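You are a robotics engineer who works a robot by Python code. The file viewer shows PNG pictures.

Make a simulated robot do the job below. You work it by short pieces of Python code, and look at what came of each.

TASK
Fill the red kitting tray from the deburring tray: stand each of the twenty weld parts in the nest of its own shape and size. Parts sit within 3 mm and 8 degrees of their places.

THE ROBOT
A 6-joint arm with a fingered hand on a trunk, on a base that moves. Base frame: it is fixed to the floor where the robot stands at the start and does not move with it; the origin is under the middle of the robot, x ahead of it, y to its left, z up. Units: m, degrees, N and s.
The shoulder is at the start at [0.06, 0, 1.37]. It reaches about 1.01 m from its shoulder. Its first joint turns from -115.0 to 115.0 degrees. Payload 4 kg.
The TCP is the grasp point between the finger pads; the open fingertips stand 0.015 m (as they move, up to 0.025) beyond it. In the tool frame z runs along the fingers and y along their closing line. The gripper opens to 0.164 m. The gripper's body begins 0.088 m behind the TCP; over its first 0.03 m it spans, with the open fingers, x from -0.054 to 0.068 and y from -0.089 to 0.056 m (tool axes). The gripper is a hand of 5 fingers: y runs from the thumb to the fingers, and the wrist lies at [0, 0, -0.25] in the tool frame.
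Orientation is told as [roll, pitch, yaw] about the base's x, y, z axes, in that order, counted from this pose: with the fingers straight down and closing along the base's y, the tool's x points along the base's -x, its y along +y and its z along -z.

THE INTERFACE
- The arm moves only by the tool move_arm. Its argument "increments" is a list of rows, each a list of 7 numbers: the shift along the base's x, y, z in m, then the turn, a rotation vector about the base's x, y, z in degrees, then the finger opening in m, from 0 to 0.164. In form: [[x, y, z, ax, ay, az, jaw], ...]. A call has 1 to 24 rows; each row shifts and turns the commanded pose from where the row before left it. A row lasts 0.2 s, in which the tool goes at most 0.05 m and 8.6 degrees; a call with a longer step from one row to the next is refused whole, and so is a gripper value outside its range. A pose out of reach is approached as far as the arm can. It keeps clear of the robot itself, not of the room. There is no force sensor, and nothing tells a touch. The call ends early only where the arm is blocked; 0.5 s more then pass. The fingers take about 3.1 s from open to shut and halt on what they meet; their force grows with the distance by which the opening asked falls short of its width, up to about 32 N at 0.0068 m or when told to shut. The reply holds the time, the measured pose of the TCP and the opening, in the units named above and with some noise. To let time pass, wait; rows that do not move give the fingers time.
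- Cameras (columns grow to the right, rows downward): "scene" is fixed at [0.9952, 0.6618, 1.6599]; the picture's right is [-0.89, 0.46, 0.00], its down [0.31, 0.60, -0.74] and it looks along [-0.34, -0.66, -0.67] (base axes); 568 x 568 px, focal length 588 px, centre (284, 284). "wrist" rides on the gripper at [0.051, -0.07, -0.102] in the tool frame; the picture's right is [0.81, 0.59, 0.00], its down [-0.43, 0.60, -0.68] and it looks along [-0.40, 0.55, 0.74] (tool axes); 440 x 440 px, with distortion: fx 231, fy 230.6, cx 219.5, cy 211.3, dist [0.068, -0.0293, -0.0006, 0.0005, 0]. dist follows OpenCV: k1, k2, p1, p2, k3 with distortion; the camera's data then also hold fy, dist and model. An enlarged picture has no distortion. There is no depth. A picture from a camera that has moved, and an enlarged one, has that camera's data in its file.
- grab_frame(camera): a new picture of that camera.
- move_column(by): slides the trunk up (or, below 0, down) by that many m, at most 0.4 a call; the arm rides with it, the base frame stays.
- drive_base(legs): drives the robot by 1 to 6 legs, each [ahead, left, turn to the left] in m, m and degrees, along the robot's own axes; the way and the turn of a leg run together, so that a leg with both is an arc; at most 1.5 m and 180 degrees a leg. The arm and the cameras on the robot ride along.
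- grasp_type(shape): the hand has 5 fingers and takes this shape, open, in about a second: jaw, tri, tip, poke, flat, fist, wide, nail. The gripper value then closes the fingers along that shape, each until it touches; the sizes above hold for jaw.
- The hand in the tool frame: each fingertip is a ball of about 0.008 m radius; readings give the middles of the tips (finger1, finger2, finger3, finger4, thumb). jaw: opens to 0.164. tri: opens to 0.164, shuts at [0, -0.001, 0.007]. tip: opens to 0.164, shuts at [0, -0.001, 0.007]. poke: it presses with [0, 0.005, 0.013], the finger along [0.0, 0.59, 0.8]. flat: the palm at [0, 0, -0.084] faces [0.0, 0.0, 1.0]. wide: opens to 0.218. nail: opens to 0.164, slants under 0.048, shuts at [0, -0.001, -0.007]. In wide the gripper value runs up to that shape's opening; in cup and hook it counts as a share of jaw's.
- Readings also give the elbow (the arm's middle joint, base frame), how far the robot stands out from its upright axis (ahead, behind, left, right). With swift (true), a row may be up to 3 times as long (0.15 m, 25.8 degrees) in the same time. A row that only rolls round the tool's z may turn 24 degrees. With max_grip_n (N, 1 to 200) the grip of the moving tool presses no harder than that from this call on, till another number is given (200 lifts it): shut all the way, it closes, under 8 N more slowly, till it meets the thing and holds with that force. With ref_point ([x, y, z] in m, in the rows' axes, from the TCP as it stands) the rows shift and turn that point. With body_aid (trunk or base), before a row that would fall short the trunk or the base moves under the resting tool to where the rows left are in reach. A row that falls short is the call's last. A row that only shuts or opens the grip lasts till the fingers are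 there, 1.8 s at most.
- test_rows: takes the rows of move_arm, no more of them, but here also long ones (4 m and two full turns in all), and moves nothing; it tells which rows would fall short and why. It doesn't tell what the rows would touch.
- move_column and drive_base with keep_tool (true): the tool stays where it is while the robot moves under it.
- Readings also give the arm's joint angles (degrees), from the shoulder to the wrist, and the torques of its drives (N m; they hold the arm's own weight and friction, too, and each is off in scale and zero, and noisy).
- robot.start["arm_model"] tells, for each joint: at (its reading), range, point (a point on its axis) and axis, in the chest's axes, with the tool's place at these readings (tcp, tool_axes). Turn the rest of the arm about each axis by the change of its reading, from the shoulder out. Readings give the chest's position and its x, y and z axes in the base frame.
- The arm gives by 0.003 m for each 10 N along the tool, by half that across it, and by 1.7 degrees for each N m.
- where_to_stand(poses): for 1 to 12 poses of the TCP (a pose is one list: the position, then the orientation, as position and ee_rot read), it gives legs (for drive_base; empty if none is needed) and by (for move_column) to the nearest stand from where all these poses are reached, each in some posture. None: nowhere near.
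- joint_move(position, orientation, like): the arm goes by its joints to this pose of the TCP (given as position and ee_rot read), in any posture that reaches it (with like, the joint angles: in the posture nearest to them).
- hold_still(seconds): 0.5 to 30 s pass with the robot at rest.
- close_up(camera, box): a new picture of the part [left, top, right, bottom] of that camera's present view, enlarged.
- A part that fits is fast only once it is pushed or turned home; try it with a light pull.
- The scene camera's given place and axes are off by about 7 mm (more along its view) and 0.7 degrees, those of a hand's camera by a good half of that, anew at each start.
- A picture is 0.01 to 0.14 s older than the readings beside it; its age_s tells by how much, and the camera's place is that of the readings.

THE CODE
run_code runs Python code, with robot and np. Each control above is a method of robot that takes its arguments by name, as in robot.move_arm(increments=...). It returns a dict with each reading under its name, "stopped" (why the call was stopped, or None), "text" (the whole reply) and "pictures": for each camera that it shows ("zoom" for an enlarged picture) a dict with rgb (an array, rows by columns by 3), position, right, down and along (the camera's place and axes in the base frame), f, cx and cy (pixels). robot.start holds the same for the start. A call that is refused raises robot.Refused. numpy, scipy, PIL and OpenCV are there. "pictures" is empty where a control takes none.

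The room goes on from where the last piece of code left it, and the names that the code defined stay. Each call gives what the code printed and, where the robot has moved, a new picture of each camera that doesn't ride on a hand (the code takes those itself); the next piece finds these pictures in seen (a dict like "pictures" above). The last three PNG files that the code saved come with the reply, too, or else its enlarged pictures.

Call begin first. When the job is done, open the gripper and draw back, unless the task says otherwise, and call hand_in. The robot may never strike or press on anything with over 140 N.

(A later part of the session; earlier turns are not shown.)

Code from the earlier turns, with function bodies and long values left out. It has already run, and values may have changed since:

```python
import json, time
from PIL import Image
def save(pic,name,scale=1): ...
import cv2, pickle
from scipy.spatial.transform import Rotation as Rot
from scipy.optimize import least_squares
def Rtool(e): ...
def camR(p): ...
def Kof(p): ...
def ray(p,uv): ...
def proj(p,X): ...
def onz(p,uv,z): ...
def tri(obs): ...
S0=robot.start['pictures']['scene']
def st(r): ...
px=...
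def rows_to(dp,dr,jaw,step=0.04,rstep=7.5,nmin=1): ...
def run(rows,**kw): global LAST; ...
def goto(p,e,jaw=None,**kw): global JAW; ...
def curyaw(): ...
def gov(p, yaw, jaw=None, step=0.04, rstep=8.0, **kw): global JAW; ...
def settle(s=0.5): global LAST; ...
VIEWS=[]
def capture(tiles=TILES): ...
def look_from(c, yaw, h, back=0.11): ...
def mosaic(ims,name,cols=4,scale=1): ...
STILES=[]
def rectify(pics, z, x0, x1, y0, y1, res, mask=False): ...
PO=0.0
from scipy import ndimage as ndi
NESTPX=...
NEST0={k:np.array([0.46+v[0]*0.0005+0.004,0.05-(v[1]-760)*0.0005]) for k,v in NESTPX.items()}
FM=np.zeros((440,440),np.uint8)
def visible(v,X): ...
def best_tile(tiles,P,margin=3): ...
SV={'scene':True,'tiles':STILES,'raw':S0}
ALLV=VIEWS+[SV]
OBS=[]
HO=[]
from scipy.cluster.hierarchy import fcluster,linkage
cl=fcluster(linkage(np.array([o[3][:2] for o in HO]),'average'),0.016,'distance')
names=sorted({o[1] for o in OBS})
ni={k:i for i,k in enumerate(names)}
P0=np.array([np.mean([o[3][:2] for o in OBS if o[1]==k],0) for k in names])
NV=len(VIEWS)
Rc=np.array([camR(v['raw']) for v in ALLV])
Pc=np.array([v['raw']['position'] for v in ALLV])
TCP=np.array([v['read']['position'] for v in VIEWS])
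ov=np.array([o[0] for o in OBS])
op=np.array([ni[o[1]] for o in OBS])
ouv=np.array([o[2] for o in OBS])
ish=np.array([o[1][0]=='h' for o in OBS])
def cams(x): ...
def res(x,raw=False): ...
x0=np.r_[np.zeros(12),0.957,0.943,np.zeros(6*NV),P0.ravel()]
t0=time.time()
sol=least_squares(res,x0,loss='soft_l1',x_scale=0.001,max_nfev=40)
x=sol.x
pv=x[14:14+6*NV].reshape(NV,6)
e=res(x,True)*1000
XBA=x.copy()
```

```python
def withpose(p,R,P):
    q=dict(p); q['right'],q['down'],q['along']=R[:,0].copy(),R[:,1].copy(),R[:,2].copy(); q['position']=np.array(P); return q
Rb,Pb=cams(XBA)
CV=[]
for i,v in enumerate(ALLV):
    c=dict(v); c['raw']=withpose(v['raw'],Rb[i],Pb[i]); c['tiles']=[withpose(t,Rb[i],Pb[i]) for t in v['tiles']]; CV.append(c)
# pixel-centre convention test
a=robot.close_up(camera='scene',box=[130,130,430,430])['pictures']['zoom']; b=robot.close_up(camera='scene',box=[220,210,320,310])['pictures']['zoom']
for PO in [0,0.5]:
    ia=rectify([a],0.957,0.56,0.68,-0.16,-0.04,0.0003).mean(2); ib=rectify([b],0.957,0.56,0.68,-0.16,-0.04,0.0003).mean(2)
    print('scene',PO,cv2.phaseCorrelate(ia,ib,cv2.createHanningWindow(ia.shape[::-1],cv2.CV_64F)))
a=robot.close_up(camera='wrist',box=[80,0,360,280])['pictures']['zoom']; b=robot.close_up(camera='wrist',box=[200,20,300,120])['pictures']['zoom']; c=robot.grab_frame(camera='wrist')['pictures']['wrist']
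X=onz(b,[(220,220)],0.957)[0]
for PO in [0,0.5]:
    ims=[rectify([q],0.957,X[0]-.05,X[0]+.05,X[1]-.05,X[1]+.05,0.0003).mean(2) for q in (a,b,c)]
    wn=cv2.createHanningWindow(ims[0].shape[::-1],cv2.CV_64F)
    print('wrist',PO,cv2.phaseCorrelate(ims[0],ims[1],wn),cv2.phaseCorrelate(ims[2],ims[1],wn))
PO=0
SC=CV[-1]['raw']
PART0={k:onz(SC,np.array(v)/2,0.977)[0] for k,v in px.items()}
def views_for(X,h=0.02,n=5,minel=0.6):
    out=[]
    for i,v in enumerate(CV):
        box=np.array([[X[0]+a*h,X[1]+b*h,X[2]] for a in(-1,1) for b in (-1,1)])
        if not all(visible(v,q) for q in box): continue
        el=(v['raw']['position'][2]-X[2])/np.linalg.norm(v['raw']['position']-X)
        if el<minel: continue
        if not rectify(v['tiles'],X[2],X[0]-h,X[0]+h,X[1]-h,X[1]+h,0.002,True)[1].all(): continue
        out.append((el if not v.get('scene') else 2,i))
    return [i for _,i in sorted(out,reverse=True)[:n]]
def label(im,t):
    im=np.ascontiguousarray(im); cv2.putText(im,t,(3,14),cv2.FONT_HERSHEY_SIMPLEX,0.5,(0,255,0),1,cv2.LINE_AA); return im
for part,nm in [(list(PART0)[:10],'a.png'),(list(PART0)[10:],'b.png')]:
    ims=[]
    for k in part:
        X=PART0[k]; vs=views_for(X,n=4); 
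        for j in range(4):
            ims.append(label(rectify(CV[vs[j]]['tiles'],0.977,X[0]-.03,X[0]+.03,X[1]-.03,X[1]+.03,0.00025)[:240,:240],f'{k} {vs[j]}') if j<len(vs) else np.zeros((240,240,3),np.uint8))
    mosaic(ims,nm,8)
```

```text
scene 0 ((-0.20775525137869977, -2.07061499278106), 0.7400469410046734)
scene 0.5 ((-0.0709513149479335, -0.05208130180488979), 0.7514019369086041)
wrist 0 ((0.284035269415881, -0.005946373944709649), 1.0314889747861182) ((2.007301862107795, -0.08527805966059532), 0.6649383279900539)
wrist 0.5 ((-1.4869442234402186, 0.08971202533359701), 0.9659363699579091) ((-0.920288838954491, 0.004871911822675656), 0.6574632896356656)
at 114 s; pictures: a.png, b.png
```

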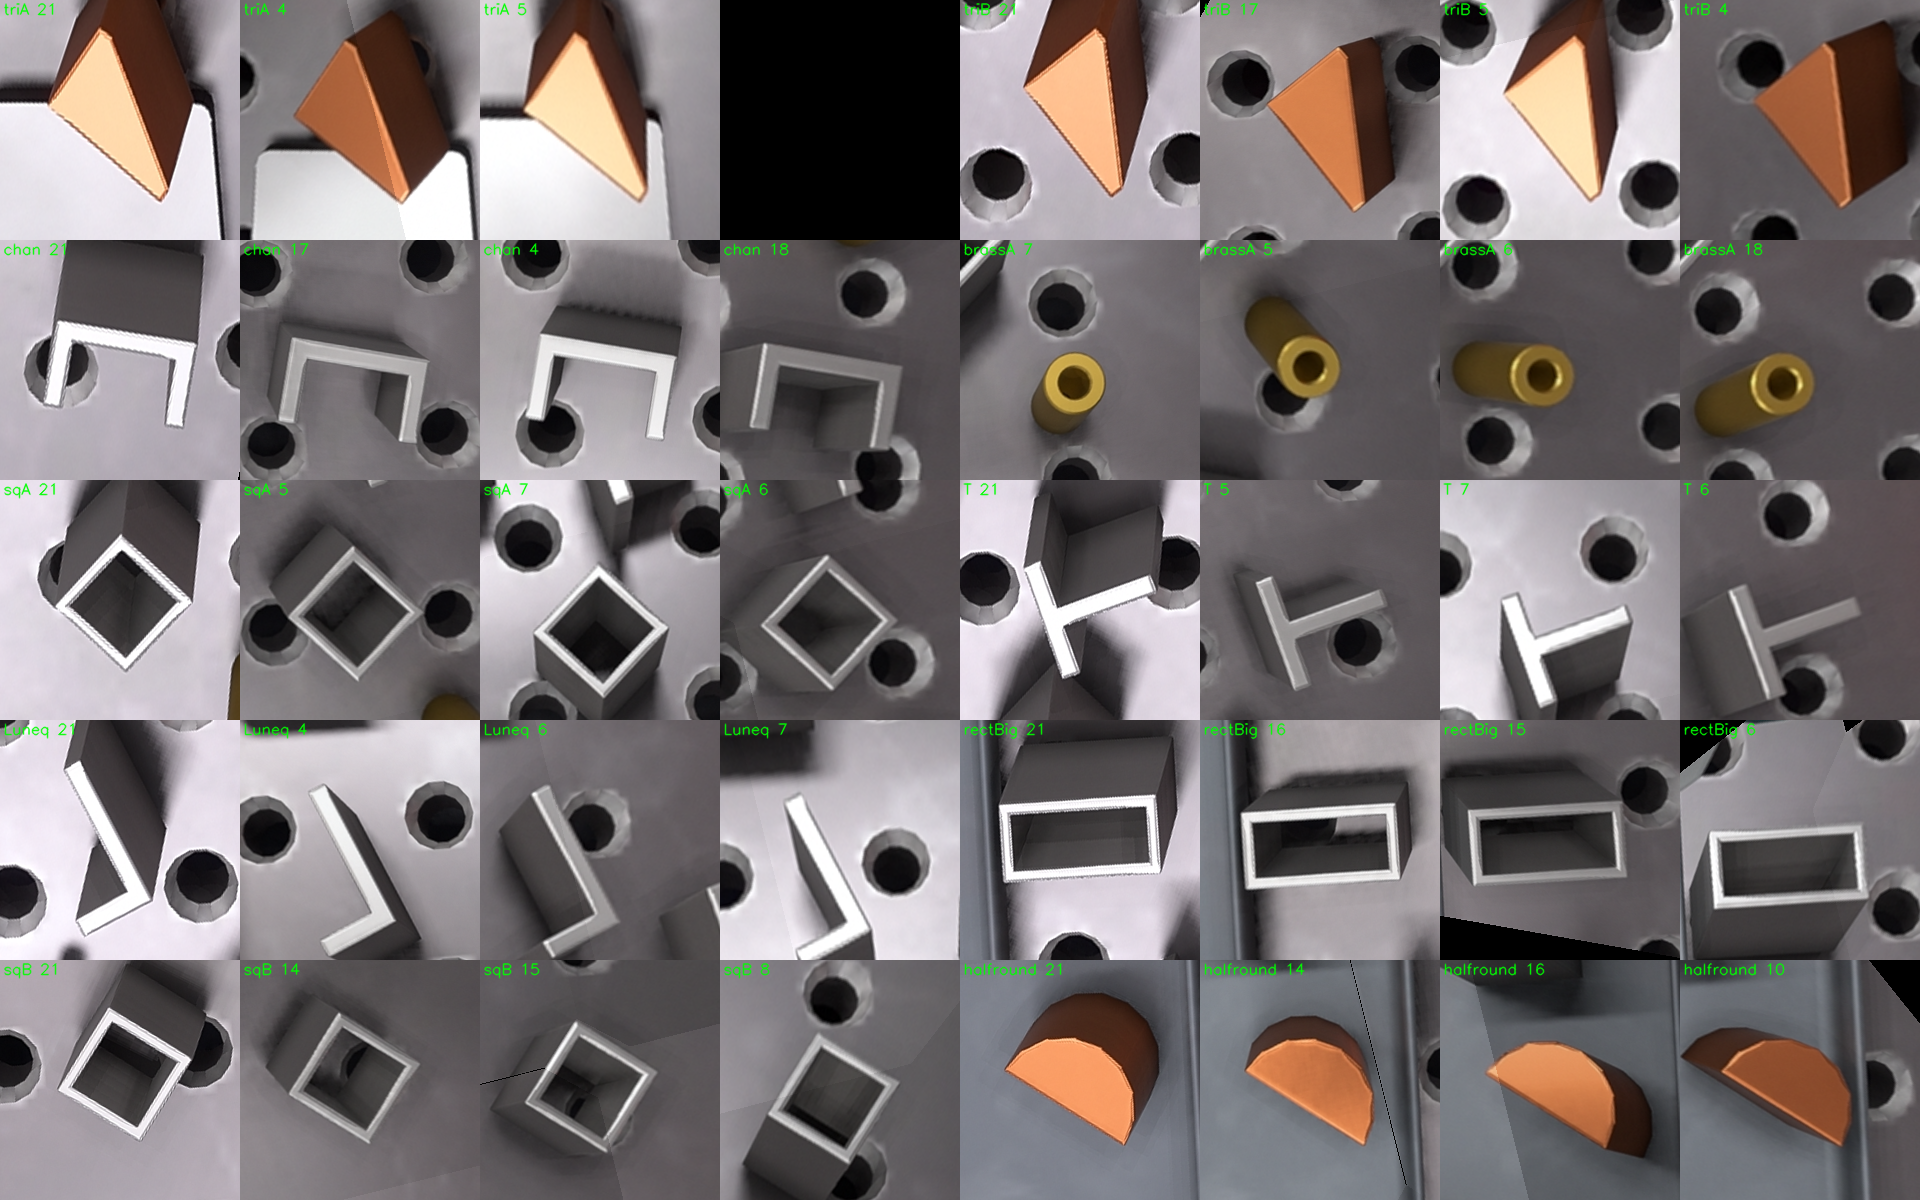

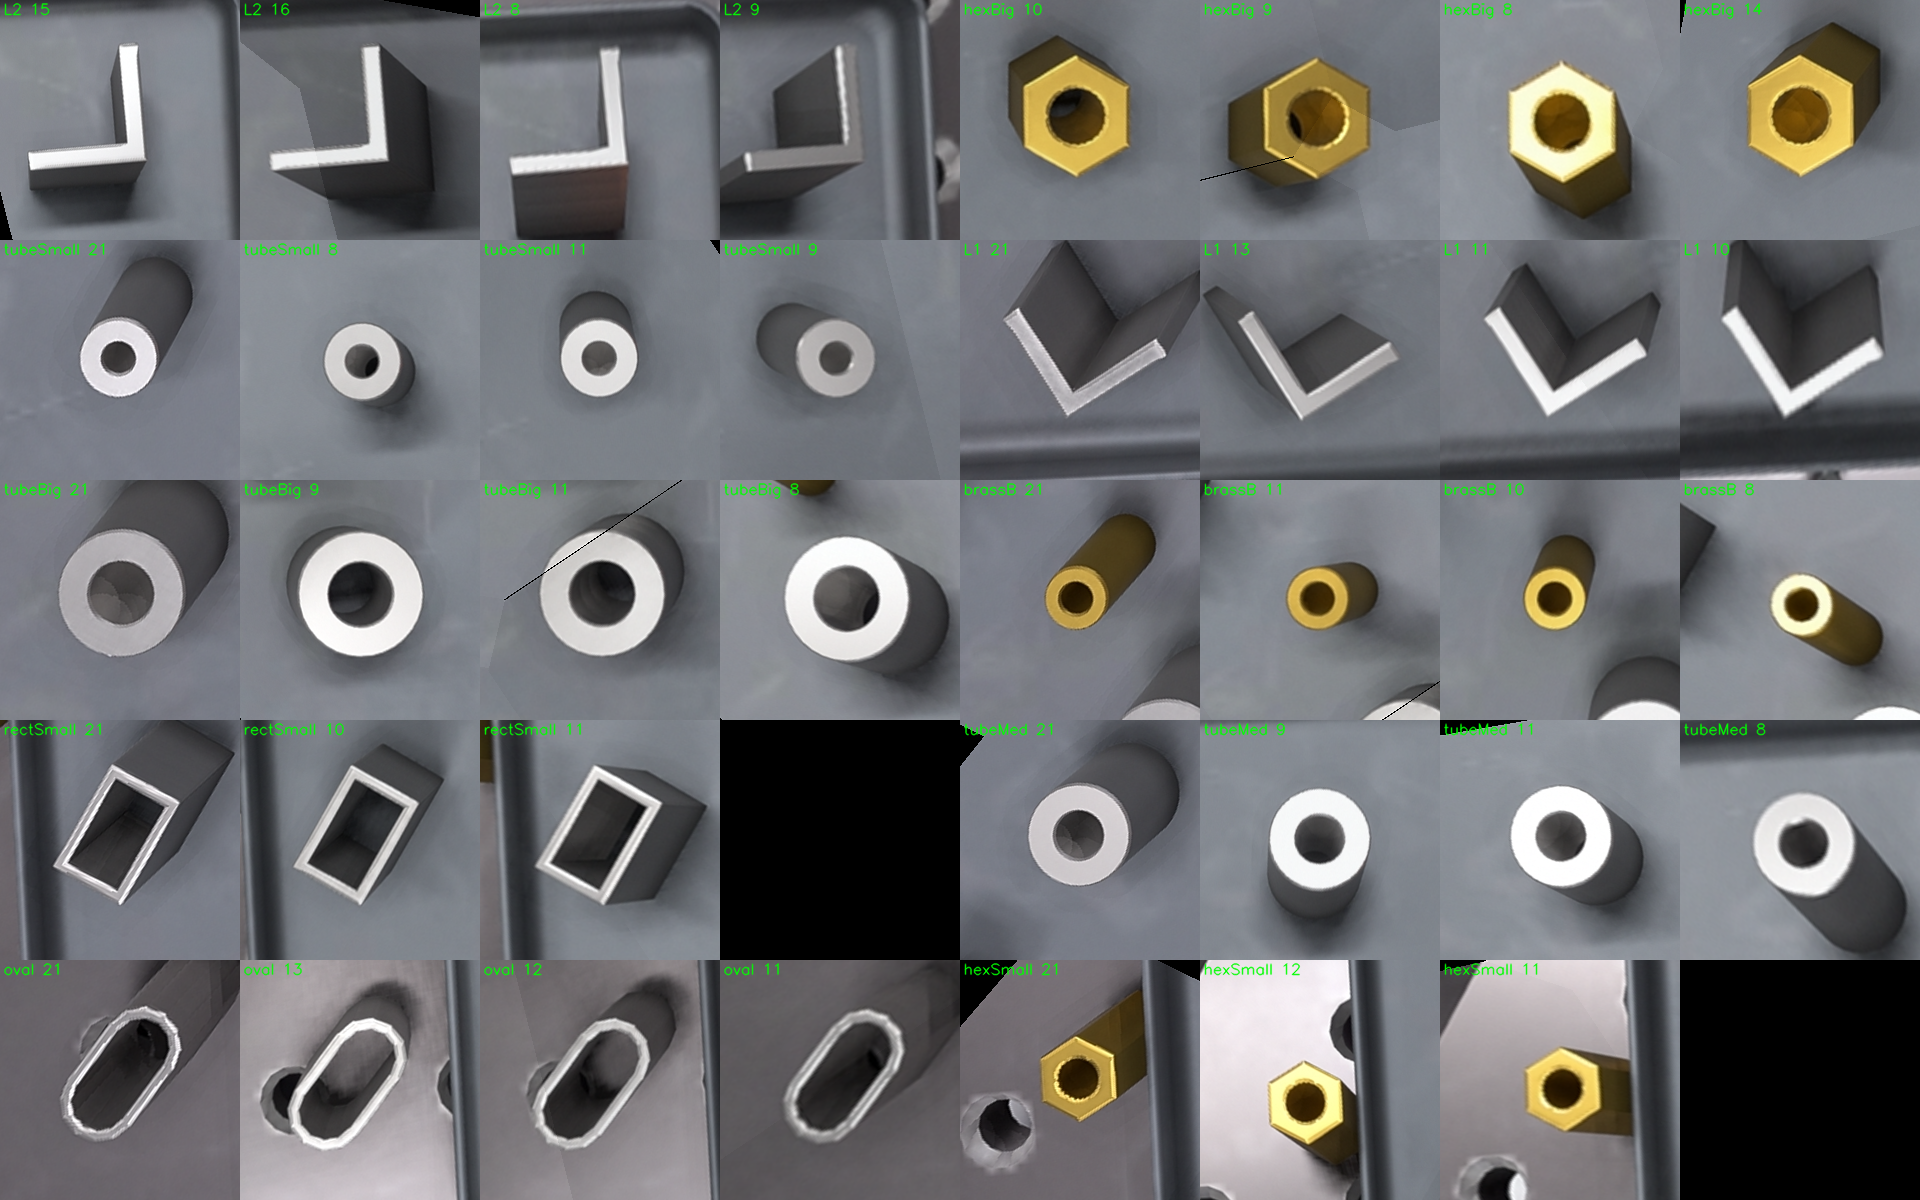

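```python
from matplotlib.path import Path as MPath
```

```text
Traceback (most recent call last):
  File "code17", line 2, in <module>
    from matplotlib.path import Path as MPath
ModuleNotFoundError: No module named 'matplotlib'
at 114 s; pictures: none, as the robot has not moved
```

```python
def shift_between(a,b):
    # resample a into b's pixel grid, then ECC translation, in b's pixels
    H,W=b['rgb'].shape[:2]; U,V=np.meshgrid(np.arange(W),np.arange(H))
    X=b['position']+ray(b,np.c_[U.ravel()+PO,V.ravel()+PO]); uv=proj(a,X).reshape(H,W,2).astype(np.float32)-np.float32(PO)
    ia=cv2.remap(a['rgb'].astype(np.float32).mean(2),uv[...,0],uv[...,1],cv2.INTER_CUBIC); ib=cv2.GaussianBlur(b['rgb'].astype(np.float32).mean(2),(0,0),2)
    M=np.eye(2,3,dtype=np.float32); cc,M=cv2.findTransformECC(ia,ib,M,cv2.MOTION_TRANSLATION,(3,100,1e-6),None,5)
    return np.round(M[:,2]*a['f']/b['f'],2),round(cc,3)
a=robot.close_up(camera='wrist',box=[80,0,360,280])['pictures']['zoom']; a2=robot.close_up(camera='wrist',box=[170,0,330,160])['pictures']['zoom']; b=robot.close_up(camera='wrist',box=[210,30,290,110])['pictures']['zoom']; c=robot.grab_frame(camera='wrist')['pictures']['wrist']
for PO in [0,0.5]: print(PO,shift_between(a,b),shift_between(a2,b),shift_between(c,b))
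print([(q['f'],q['cx'],q['cy']) for q in (a,a2,b)])
mosaic([q['rgb'] for q in (a,a2,b,c)],'m.png')
```

```text
0 (array([0.09, 0.  ], dtype=float32), 0.98) (array([ 0.06, -0.  ], dtype=float32), 0.987) (array([0.28, 0.1 ], dtype=float32), 0.963)
0.5 (array([-0.26, -0.36], dtype=float32), 0.98) (array([-0.18, -0.27], dtype=float32), 0.982) (array([-0.12, -0.29], dtype=float32), 0.963)
[(371.6, 219.3, 328.9), (643.9, 137.0, 574.6), (1293.1, 52.3, 992.1)]
at 114 s; pictures: m.png
```

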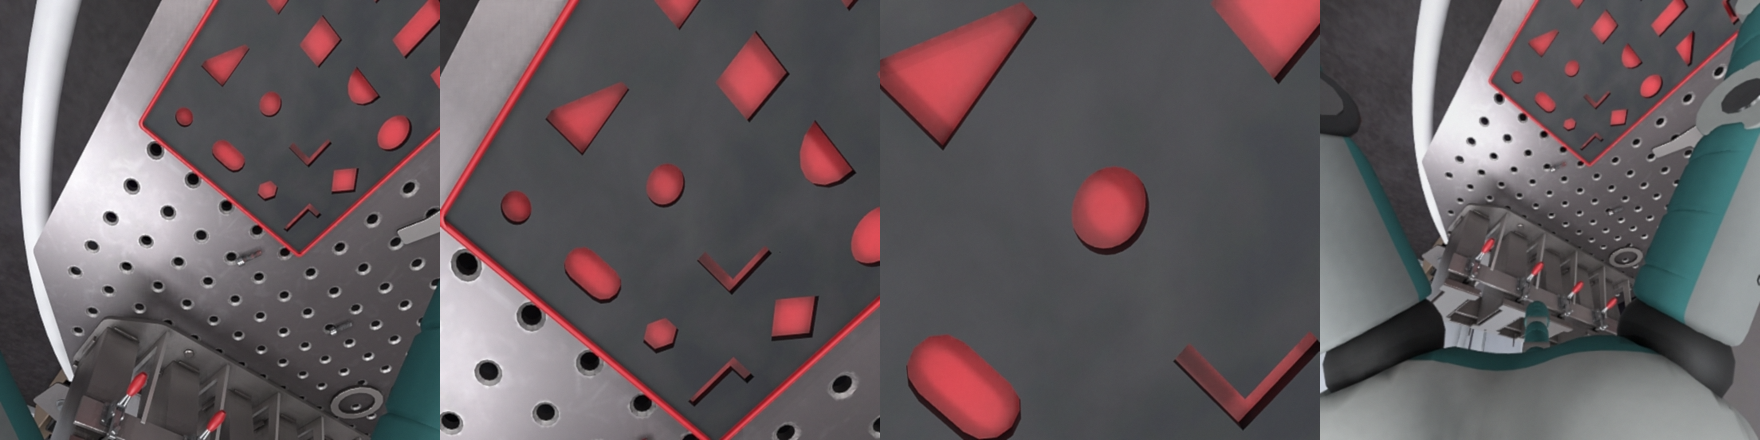

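```python
PO=0
def fixs(p):
    q=dict(p); q['cx']-=0.5; q['cy']-=0.5; return q
CV[-1]['tiles']=[fixs(t) for t in CV[-1]['tiles']]; CV[-1]['raw']=fixs(CV[-1]['raw'])
def arc(r,a0,a1,n,c=(0,0)):
    a=np.radians(np.linspace(a0,a1,n+1)); return np.c_[c[0]+r*np.cos(a),c[1]+r*np.sin(a)]
def shape(kind,d):
    # outer outline, CCW, mm; origin at the bounding-box centre
    if kind=='circ': P=arc(d[0]/2,0,360,36)[:-1]
    elif kind=='hex': P=arc(d[0]/np.sqrt(3),0,360,6)[:-1]
    elif kind=='rect': P=np.array([(0,0),(d[0],0),(d[0],d[1]),(0,d[1])])
    elif kind=='oval': h=(d[0]-d[1])/2; P=np.r_[arc(d[1]/2,-90,90,6,(h,0)),arc(d[1]/2,90,270,6,(-h,0))]
    elif kind=='L': a,b,t=d; P=np.array([(0,0),(a,0),(a,t),(t,t),(t,b),(0,b)])
    elif kind=='T': a,b,t=d; P=np.array([(-a/2,0),(a/2,0),(a/2,t),(t/2,t),(t/2,b),(-t/2,b),(-t/2,t),(-a/2,t)])
    elif kind=='U': a,b,t=d; P=np.array([(0,0),(a,0),(a,b),(a-t,b),(a-t,t),(t,t),(t,b),(0,b)])
    elif kind=='tri': a,b,e,f=d; P=np.array([(0,0),(a,0),(a,e),(f,b),(0,b)])
    elif kind=='half':
        a,b=d; r=a/2; c=b-r; a0=np.degrees(np.arcsin(np.clip(-c/r,-.5,.5))); P=arc(r,a0,180-a0,8,(0,c))
    P=np.array(P,float); return P-(P.min(0)+P.max(0))/2
def rot2(a): a=np.radians(a); return np.array([[np.cos(a),-np.sin(a)],[np.sin(a),np.cos(a)]])
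def samples(P,step=1.5,end=0.8):
    ii=[];tt=[]
    for i in range(len(P)):
        L=np.linalg.norm(P[(i+1)%len(P)]-P[i])
        if L<2*end+0.5: ts=[0.5]
        else: n=max(1,int((L-2*end)/step)); ts=(end+(np.arange(n)+.5)/n*(L-2*end))/L
        ii+=[i]*len(ts); tt+=list(ts)
    return np.array(ii),np.array(tt)
def on_outline(P,ii,tt):
    A=P[ii];B=P[(ii+1)%len(P)]; T=(B-A)/np.linalg.norm(B-A,axis=1,keepdims=True)
    return A+(B-A)*tt[:,None],T
def blur(p,s=1.0):
    k=f'_b{s}'
    if k not in p: p[k]=cv2.GaussianBlur(p['rgb'].astype(np.float32),(0,0),s)
    return p[k]
def profile(p,X,N,s):
    Q=X[:,None,:]+N[:,None,:]*s[None,:,None]
    uv=proj(p,Q.reshape(-1,3)).reshape(len(X),len(s),2).astype(np.float32)
    H,W=p['rgb'].shape[:2]
    ok=(uv[...,0].min(1)>1)&(uv[...,1].min(1)>1)&(uv[...,0].max(1)<W-2)&(uv[...,1].max(1)<H-2)
    return cv2.remap(blur(p,0.6),uv[...,0],uv[...,1],cv2.INTER_LINEAR),ok
def normcoord(p,X):
    c=(X-p['position'])@camR(p); return c[:,:2]/c[:,2:]
def nest_edges(p,X,N,rng):
    # rim points: from the foam inward, the first change of colour. N points outward (to the foam)
    s=np.arange(rng+0.0008,-rng-0.0008,-0.00005); pr,ok=profile(p,X,N,s)
    ref=np.median(pr[:,:12],1); dev=np.abs(pr-ref[:,None]).max(2)
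    g=np.linalg.norm(ndi.gaussian_filter1d(pr,2,axis=1,order=1),axis=2)
    out=np.full(len(X),np.nan)
    for i in np.nonzero(ok)[0]:
        r=ref[i]
        if r.max()-r.min()>14 or not 35<r.mean()<135 or dev[i,:14].max()>7: continue
        j=np.argmax(dev[i]>0.16*r.mean())
        if j<10 or j>len(s)-12: continue
        k=j-4
        while k<min(j+14,len(s)-2) and not(g[i,k]>=g[i,k-1] and g[i,k]>=g[i,k+1] and g[i,k]>0.5 and dev[i,k]>6): k+=1
        if k>=min(j+14,len(s)-2): continue
        den=g[i,k-1]-2*g[i,k]+g[i,k+1]; f=0.5*(g[i,k-1]-g[i,k+1])/den if den<0 else 0
        out[i]=s[k]-f*0.00005
    return out
TY=3.5
NM={'nL1':('L',[31,31,6.5],-90),'nHexBig':('hex',[28.5],30),'nCircA':('circ',[17.5],0),'nChan':('U',[36.5,24,6.5],0),'nCircMed':('circ',[27.5],0),'nT':('T',[31,31,6.5],90),'nRectBig':('rect',[41,21.5],90),'nTriA':('tri',[38,25,5,5],0),
'nRectSmall':('rect',[31.5,21.5],0),'nSqA':('rect',[26,26],0),'nHalf':('half',[37,19.5],180),'nCircBig':('circ',[33.5],0),'nTriB':('tri',[38,25,5,5],90),'nCircSmall':('circ',[21.5],0),'nL2':('L',[31,31,6.5],90),'nSqB':('rect',[26,26],45),'nCircB':('circ',[17.5],0),'nOval':('oval',[39,20],0),'nHexSmall':('hex',[20.5],0),'nLuneq':('L',[41.5,21.5,6.5],-90)}
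def centroid(P):
    x,y=P.T;x2,y2=np.roll(x,-1),np.roll(y,-1);c=x*y2-x2*y;return np.array([((x+x2)*c).sum(),((y+y2)*c).sum()])/(3*c.sum())
pts=XBA[14+6*NV:].reshape(-1,2); ZF=XBA[12]
NEST={}
for k,(kind,d,a) in NM.items():
    c=pts[ni[k]]-rot2(a+TY)@centroid(shape(kind,d))/1000
    NEST[k]=dict(kind=kind,d=np.array(d,float),xy=c,a=a+TY)
def nest_pts(n,ii,tt,z):
    Q,T=on_outline(shape(n['kind'],n['d']),ii,tt); R=rot2(n['a'])
    X=np.c_[Q@R.T/1000+n['xy'],np.full(len(Q),z)]; N=np.c_[np.c_[T[:,1],-T[:,0]]@R.T,np.zeros(len(Q))]
    return X,N
def nest_obs(n,tiles,rng,v=None):
    ii,tt=samples(shape(n['kind'],n['d'])); X,N=nest_pts(n,ii,tt,ZF); out=[]
    done=np.zeros(len(X),bool)
    if v is not None: done=~np.array([visible(v,q) for q in X])
    for t in tiles:
        if done.all(): break
        if np.min((X-t['position'])@camR(t)[:,2])<0.02: continue
        uv=proj(t,X); H,W=t['rgb'].shape[:2]
        if not ((uv[:,0]>0)&(uv[:,0]<W)&(uv[:,1]>0)&(uv[:,1]<H)&~done).any(): continue
        e=nest_edges(t,X,N,rng); m=np.isfinite(e)&~done
        if m.any(): out.append((ii[m],tt[m],normcoord(t,X[m]+N[m]*e[m,None]))); done|=m
    if not out: return None
    return [np.concatenate([o[j] for o in out]) for j in range(3)]
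def backz(R,P,uv,z):
    d=np.c_[uv,np.ones(len(uv))]@R.T; return P+d*((z-P[2])/d[:,2])[:,None]
def fit_nests(rng):
    allobs={}
    for k,n in NEST.items():
        obs=[]
        for i,v in enumerate(CV):
            X=np.r_[n['xy'],ZF]
            if (v['raw']['position'][2]-ZF)/np.linalg.norm(v['raw']['position']-X)<0.55: continue
            o=nest_obs(n,v['tiles'],rng,v)
            if o is not None and len(o[0])>8: obs.append((i,*o))
        ii=np.concatenate([o[1] for o in obs]);tt=np.concatenate([o[2] for o in obs]); Y=np.concatenate([backz(camR(CV[o[0]]['raw']),CV[o[0]]['raw']['position'],o[3],ZF) for o in obs])
        def f(x):
            m=dict(kind=n['kind'],d=x[3:],xy=x[:2]/1000,a=x[2]); X,N=nest_pts(m,ii,tt,ZF)
            return np.r_[((Y-X)*N).sum(1)*1000,(x[2]-n['a'])*(100 if n['kind']=='circ' else 0.01)]
        s=least_squares(f,np.r_[n['xy']*1000,n['a'],n['d']],loss='soft_l1',f_scale=0.15); x=s.x
        n.update(xy=x[:2]/1000,a=x[2],d=x[3:],rms=np.median(np.abs(s.fun)),n=len(ii)); allobs[k]=obs
    return allobs
for rng in [0.002,0.0012,0.0008]: NOBS=fit_nests(rng)
for k,n in NEST.items(): print(k,n['kind'],np.round(n['d'],2),np.round(n['xy'],4),round(n['a'],2),round(n['rms'],3),n['n'],len(NOBS[k]))
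im=rectify(CV[1]['tiles']+CV[-1]['tiles'],ZF,0.47,0.75,-0.32,0.04,0.00025)
for n in NEST.values():
    Q=shape(n['kind'],n['d'])@rot2(n['a']).T/1000+n['xy']; q=np.c_[(Q[:,0]-0.47)/0.00025-.5,(0.04-Q[:,1])/0.00025-.5]
    cv2.polylines(im,[np.round(q*16).astype(np.int32)],True,(0,255,0),1,cv2.LINE_AA,4)
Image.fromarray(im).save('m.png')
```

```text
nL1 L [31.57 31.49  6.51] [ 0.5123 -0.0233] -85.89 0.117 437 7
nHexBig hex [28.54] [ 0.5704 -0.0191] 34.23 0.113 364 8
nCircA circ [17.58] [ 0.6282 -0.0149] 3.5 0.146 266 8
nChan U [37.68 23.59  6.58] [ 0.6862 -0.0107] 4.04 0.173 646 8
nCircMed circ [27.62] [ 0.517  -0.0856] 3.5 0.081 211 7
nT T [31.56 31.57  6.54] [ 0.5749 -0.0814] 94.19 0.08 485 7
nRectBig rect [41.72 21.66] [ 0.6328 -0.0772] 94.2 0.102 571 8
nTriA tri [37.8  25.67  5.27  5.23] [ 0.6907 -0.073 ] 4.27 0.105 446 8
nRectSmall rect [31.63 21.69] [ 0.5216 -0.1479] 4.21 0.103 354 6
nSqA rect [26.63 26.62] [ 0.5795 -0.1437] 4.2 0.108 353 6
nHalf half [37.72 19.6 ] [ 0.6374 -0.1395] 184.25 0.102 220 5
nCircBig circ [33.73] [ 0.6953 -0.1353] 3.5 0.13 196 7
nTriB tri [37.71 25.69  5.32  4.88] [ 0.5261 -0.2103] 94.1 0.072 354 6
nCircSmall circ [21.57] [ 0.5841 -0.206 ] 3.5 0.08 205 6
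nL2 L [31.62 31.53  6.58] [ 0.642  -0.2018] 94.15 0.129 436 6
nSqB rect [26.73 26.65] [ 0.6999 -0.1976] 49.11 0.127 393 7
nCircB circ [17.59] [ 0.5306 -0.2727] 3.5 0.124 168 5
nOval oval [39.7  21.75] [ 0.5886 -0.2684] 4.52 0.125 210 6
nHexSmall hex [20.7] [ 0.6465 -0.2641] 4.12 0.114 195 6
nLuneq L [41.7  21.69  6.66] [ 0.7045 -0.26  ] -85.78 0.145 438 6
at 114 s; pictures: m.png
```

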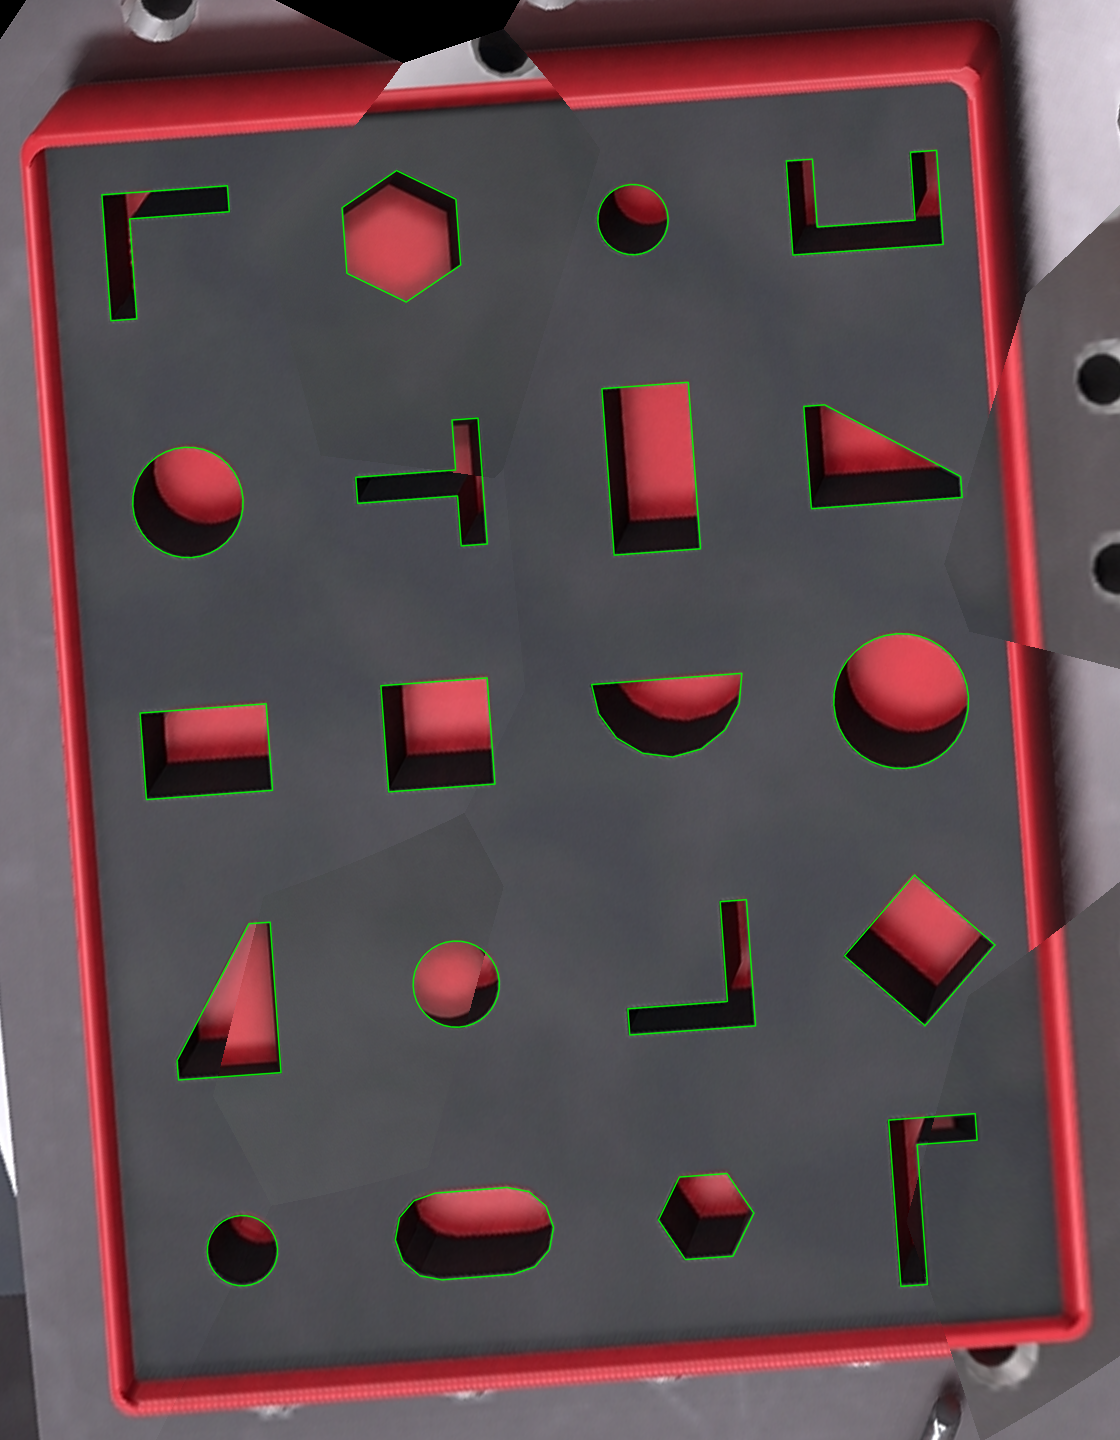

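```python
def inpoly(P,Q):
    x,y=Q[...,0][...,None],Q[...,1][...,None]; A=P;B=np.roll(P,-1,0)
    with np.errstate(all='ignore'):
        c=((A[:,1]>y)!=(B[:,1]>y))&(x<(B[:,0]-A[:,0])*(y-A[:,1])/(B[:,1]-A[:,1])+A[:,0])
    return c.sum(-1)%2==1
def inner(m):
    if m.get('hole') is None: return None
    k=m['kind'];h=m['hole']
    if k in('circ','hex'): return shape('circ',[h])
    return shape(k,[m['d'][0]-2*h,m['d'][1]-2*h])
CH=0.25
def model_edges(m,camloc,step=1.5):
    # local frame: mm, origin at the top face's box centre, z up. returns points, tangents, types
    P=shape(m['kind'],m['d']);H=m['H'];I=inner(m); Xs=[];Ts=[];Ks=[]
    ii,tt=samples(P,step,1.2); Q,T=on_outline(P,ii,tt); N=np.c_[T[:,1],-T[:,0]]; z=np.zeros((len(Q),1))
    Xs.append(np.c_[Q-CH*N,z-CH]);Ts.append(np.c_[T,z]);Ks.append(np.zeros(len(Q)))
    dv=camloc[:2]-Q; fc=(dv*N).sum(1)/np.linalg.norm(camloc)>0.1
    Xs.append(np.c_[Q-CH*N,z-H+CH][fc]);Ts.append(np.c_[T,z][fc]);Ks.append(np.full(fc.sum(),2))
    if I is not None:
        i2,t2=samples(I,step,1.2); Q,T=on_outline(I,i2,t2); N=np.c_[T[:,1],-T[:,0]]; z=np.zeros((len(Q),1))
        Xs.append(np.c_[Q+CH*N,z-CH]);Ts.append(np.c_[T,z]);Ks.append(np.ones(len(Q)))
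    E=np.roll(P,-1,0)-P; E/=np.linalg.norm(E,axis=1,keepdims=True); Nn=np.c_[E[:,1],-E[:,0]]
    f=((camloc[:2]-P)*Nn).sum(1)/np.linalg.norm(camloc)
    zs=-np.arange(2,H-1,step)
    for i in range(len(P)):
        turn=np.degrees(np.arctan2(E[i-1,0]*E[i,1]-E[i-1,1]*E[i,0],E[i-1]@E[i]))
        sil=(f[i]>0)!=(f[i-1]>0)
        if turn>0 and (sil or (turn>50 and min(f[i],f[i-1])>0.12)):
            b=Nn[i]+Nn[i-1]; b/=np.linalg.norm(b); q=P[i]-b*CH*(1.0 if turn>50 else 0)
            Xs.append(np.c_[np.tile(q,(len(zs),1)),zs]);Ts.append(np.tile([0,0,1.],(len(zs),1)));Ks.append(np.full(len(zs),3 if sil else 4))
    X=np.concatenate(Xs);T=np.concatenate(Ts);K=np.concatenate(Ks)
    D=camloc-X;D/=np.linalg.norm(D,axis=1,keepdims=True)
    S=X[:,None]+D[:,None]*np.arange(2.0,60,0.8)[None,:,None]
    Ps=P*(1-0.7/np.abs(P).max(0))
    if m['kind'] in('L','T','U'): Ps=shape(m['kind'],[m['d'][0]-1.2,m['d'][1]-1.2,m['d'][2]-1.2])
    hid=(inpoly(Ps,S[...,:2])&(S[...,2]<-0.5)).any(1)&(K>=2)
    return X[~hid],T[~hid],K[~hid]
def teal(c): return (c[...,1]-c[...,0]>22)&(c[...,2]-c[...,0]>18)
def find_edges(p,X,T,rng,extra=None):
    # X,T world. Returns the offset along N (m), N being square to the edge and to the view
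    V=X-p['position']; dist=np.linalg.norm(V,axis=1,keepdims=True); V=V/dist
    N=np.cross(T,V); nn=np.linalg.norm(N,axis=1,keepdims=True); N=N/np.maximum(nn,1e-6)
    ds=0.00005; s=np.arange(-rng-0.0005,rng+0.0005,ds)
    pr=0;ok=nn[:,0]>0.25
    for o in(-0.0004,0,0.0004):
        a,b=profile(p,X+T*o,N,s); pr=pr+a/3; ok&=b
    ok&=~teal(pr).any(1)
    g=np.linalg.norm(ndi.gaussian_filter1d(np.sqrt(pr+10),max(2,float(np.median(dist))/p['f']*0.6/ds),axis=1,order=1),axis=2)*0.0002/ds
    pk=(g[:,1:-1]>=g[:,:-2])&(g[:,1:-1]>g[:,2:])&(np.abs(s[1:-1])<=rng)
    sc=np.where(pk,np.sqrt(g[:,1:-1])*np.exp(-0.5*(s[1:-1]/rng/0.9)**2),0)
    j=sc.argmax(1)+1; gi=g[np.arange(len(X)),j]
    ok&=(sc.max(1)>0)&(gi>0.13)
    return s[j],N,ok,gi
def poseM(x): return Rot.from_euler('z',x[5],degrees=True).as_matrix() if (x[3]==0 and x[4]==0) else Rot.from_rotvec([x[3],x[4],0],degrees=True).as_matrix()@Rot.from_euler('z',x[5],degrees=True).as_matrix()
def part_obs(m,R,t,p,rng,kinds=(0,1,2,3,4),occl=None):
    X,T,K=model_edges(m,(p['position']-t)@R*1000); s=np.isin(K,kinds); X,T,K=X[s],T[s],K[s]
    Xw=X@R.T/1000+t;Tw=T@R.T
    e,N,ok,g=find_edges(p,Xw,Tw,rng)
    if occl is not None: ok&=~occl(p,Xw)
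    return dict(X=X[ok],Y=(Xw+N*e[:,None])[ok],N=N[ok],K=K[ok],g=g[ok],e=e[ok],p=p,tot=len(X))
def draw_model(p,m,R,t,im=None,sc=1,col=(0,255,0),obs=None):
    if im is None: im=cv2.resize(np.ascontiguousarray(p['rgb']).astype(np.uint8),None,fx=sc,fy=sc,interpolation=cv2.INTER_CUBIC)
    X,T,K=model_edges(m,(p['position']-t)@R*1000,1.0)
    for q in proj(p,X@R.T/1000+t): 
        q=(q+.5)*sc-.5
        if np.abs(q).max()<5000: cv2.circle(im,(int(q[0]*16),int(q[1]*16)),12,col,-1,cv2.LINE_AA,4)
    return im
def crop_around(p,im,X,size,out=240,sc=1):
    c=(proj(p,X)[0]+.5)*sc-.5; r=size*p['f']/((X-p['position'])@camR(p)[:,2])*sc; s=out/(2*r)
    return cv2.warpAffine(im,np.array([[s,0,out/2-s*c[0]],[0,s,out/2-s*c[1]]]),(out,out),flags=cv2.INTER_AREA if s<1 else cv2.INTER_CUBIC)
# kind, dims, hole, angle, pixel of the box centre in the first panel (0.25 mm), view of that panel
PM={'triA':('tri',[36,24,4,4],None,-39,None,21),'triB':('tri',[36,24,4,4],None,-51,None,21),'chan':('U',[36,22,5],None,171,(120,133),21),'brassA':('circ',[16],8,0,(114,143),7),'sqA':('rect',[25,25],2.5,46,(124,122),21),
'T':('T',[30,30,5],None,-70,(101,122),21),'Luneq':('L',[40,20,5],None,118,(78,131),21),'rectBig':('rect',[40,20],2.5,4,(121,118),21),'sqB':('rect',[25,25],2.5,58,(125,114),21),'halfround':('half',[36,18],None,-33,(125,118),21),
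'L2':('L',[30,30,5],None,93,(84,105),15),'hexBig':('hex',[27],14,30,(116,116),10),'tubeSmall':('circ',[20],8.5,0,(118,117),21),'L1':('L',[30,30,5],None,33,(125,92),21),'tubeBig':('circ',[32],16,0,(121,112),21),'brassB':('circ',[16],8,0,(116,117),21),
'rectSmall':('rect',[30,20],2.5,59,(116,115),21),'tubeMed':('circ',[26],12,0,(119,114),21),'oval':('oval',[38,20],2.5,54,(121,114),21),'hexSmall':('hex',[19],10,34,(118,118),21)}
PM['triA']=('tri',[36,24,4,4],None,-39,(131,111),21); PM['triB']=('tri',[36,24,4,4],None,-51,(144,112),21)
INTRAY=['halfround','L2','hexBig','tubeSmall','L1','tubeBig','brassB','rectSmall','tubeMed']
PART={}
for k,(kind,d,h,a,c,vi) in PM.items():
    X=PART0[k]; Y=np.array([X[0]-.03+c[0]*0.00025,X[1]+.03-c[1]*0.00025,0.977]); z=0.9765 if k in INTRAY else 0.9735
    C=CV[vi]['raw']['position']; Y=C+(Y-C)*(z-C[2])/(Y[2]-C[2])
    PART[k]=dict(kind=kind,d=np.array(d,float),hole=h,H=28.,t=Y,a=float(a))
def Rz(a): return Rot.from_euler('z',a,degrees=True).as_matrix()
def part_pics(m,minel=0.6):
    out=[]
    box=np.array([m['t']+[a*.018,b*.018,0] for a in(-1,1) for b in(-1,1)])
    for i,v in enumerate(CV):
        if not all(visible(v,q) for q in box): continue
        if (v['raw']['position'][2]-m['t'][2])/np.linalg.norm(v['raw']['position']-m['t'])<minel: continue
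        t=best_tile(v['tiles'],box,-60)
        if t is not None: out.append((i,t))
    return out
def fit_static(m,pics,rngs=(0.003,0.002,0.0012,0.0008,0.0006),fixz=False):
    for rng in rngs:
        R=Rz(m['a']); O=[part_obs(m,R,m['t'],p,rng,(0,1) if rng>0.001 else (0,1,3)) for p in pics]
        X=np.concatenate([o['X'] for o in O]);Y=np.concatenate([o['Y'] for o in O]);N=np.concatenate([o['N'] for o in O])
        t0=m['t']*1000
        def f(x): return np.r_[((X@Rz(x[3]).T+x[:3]-Y*1000)*N).sum(1),(x[3]-m['a'])*(100 if m['kind']=='circ' else 0.01),(x[2]-t0[2])*(30 if fixz else 0.01)]
        s=least_squares(f,np.r_[t0,m['a']],loss='cauchy',f_scale=rng*250); m['t']=s.x[:3]/1000;m['a']=s.x[3]
    return np.median(np.abs(s.fun)),len(X)
def show_parts(keys,name,n=4):
    ims=[]
    for k in keys:
        m=PART[k]; pp=part_pics(m); pp.sort(key=lambda q:-q[1]['f']/np.linalg.norm(q[1]['position']-m['t']))
        for j in range(n):
            if j<len(pp):
                p=pp[j][1]; ims.append(label(crop_around(p,draw_model(p,m,Rz(m['a']),m['t'],sc=2),m['t']-[0,0,.01],0.03,sc=2),f'{k} {pp[j][0]}'))
            else: ims.append(np.zeros((240,240,3),np.uint8))
    mosaic(ims,name,8)
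for k,m in PART.items():
    pp=part_pics(m); q=fit_static(m,[p for _,p in pp]); print(k,len(pp),np.round(m['t'],4),round(m['a'],1),np.round(q,2))
show_parts(list(PART)[:10],'a.png');show_parts(list(PART)[10:],'b.png')
```

```text
triA 6 [ 0.8614 -0.0445  0.9734] -35.5 [  0.18 379.  ]
triB 7 [ 0.7944 -0.0089  0.972 ] -51.6 [  0.16 654.  ]
chan 6 [ 0.9266 -0.0161  0.9716] 170.4 [  0.13 755.  ]
brassA 5 [0.9493 0.036  0.9723] 0.0 [  0.17 510.  ]
sqA 6 [0.9162 0.0744 0.9712] 47.0 [  0.23 668.  ]
T 4 [0.9196 0.1271 0.9715] -69.8 [  0.19 147.  ]
Luneq 6 [0.8696 0.1389 0.9721] 117.7 [  0.17 653.  ]
rectBig 7 [0.8491 0.2066 0.9716] 3.4 [   0.21 1054.  ]
sqB 5 [0.8663 0.3163 0.9716] 58.3 [  0.23 603.  ]
halfround 7 [0.7935 0.3133 0.9756] -32.0 [  0.12 506.  ]
L2 5 [0.7704 0.3605 0.976 ] 94.3 [  0.22 548.  ]
hexBig 6 [0.7125 0.2847 0.976 ] 30.4 [  0.18 607.  ]
tubeSmall 9 [0.7232 0.1893 0.9763] 0.0 [  0.23 877.  ]
L1 6 [0.6525 0.1433 0.9757] 32.4 [  0.15 564.  ]
tubeBig 7 [0.6426 0.2146 0.9758] 0.0 [  0.2 586. ]
brassB 5 [0.6203 0.2563 0.9755] 0.0 [  0.19 429.  ]
rectSmall 3 [0.5666 0.2793 0.9762] 59.8 [  0.21 401.  ]
tubeMed 4 [0.6108 0.3438 0.9757] 0.0 [  0.24 382.  ]
oval 5 [0.511  0.1409 0.9717] 52.9 [  0.25 438.  ]
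hexSmall 3 [0.5195 0.3046 0.9726] 32.5 [  0.2 225. ]
at 114 s; pictures: a.png, b.png
```

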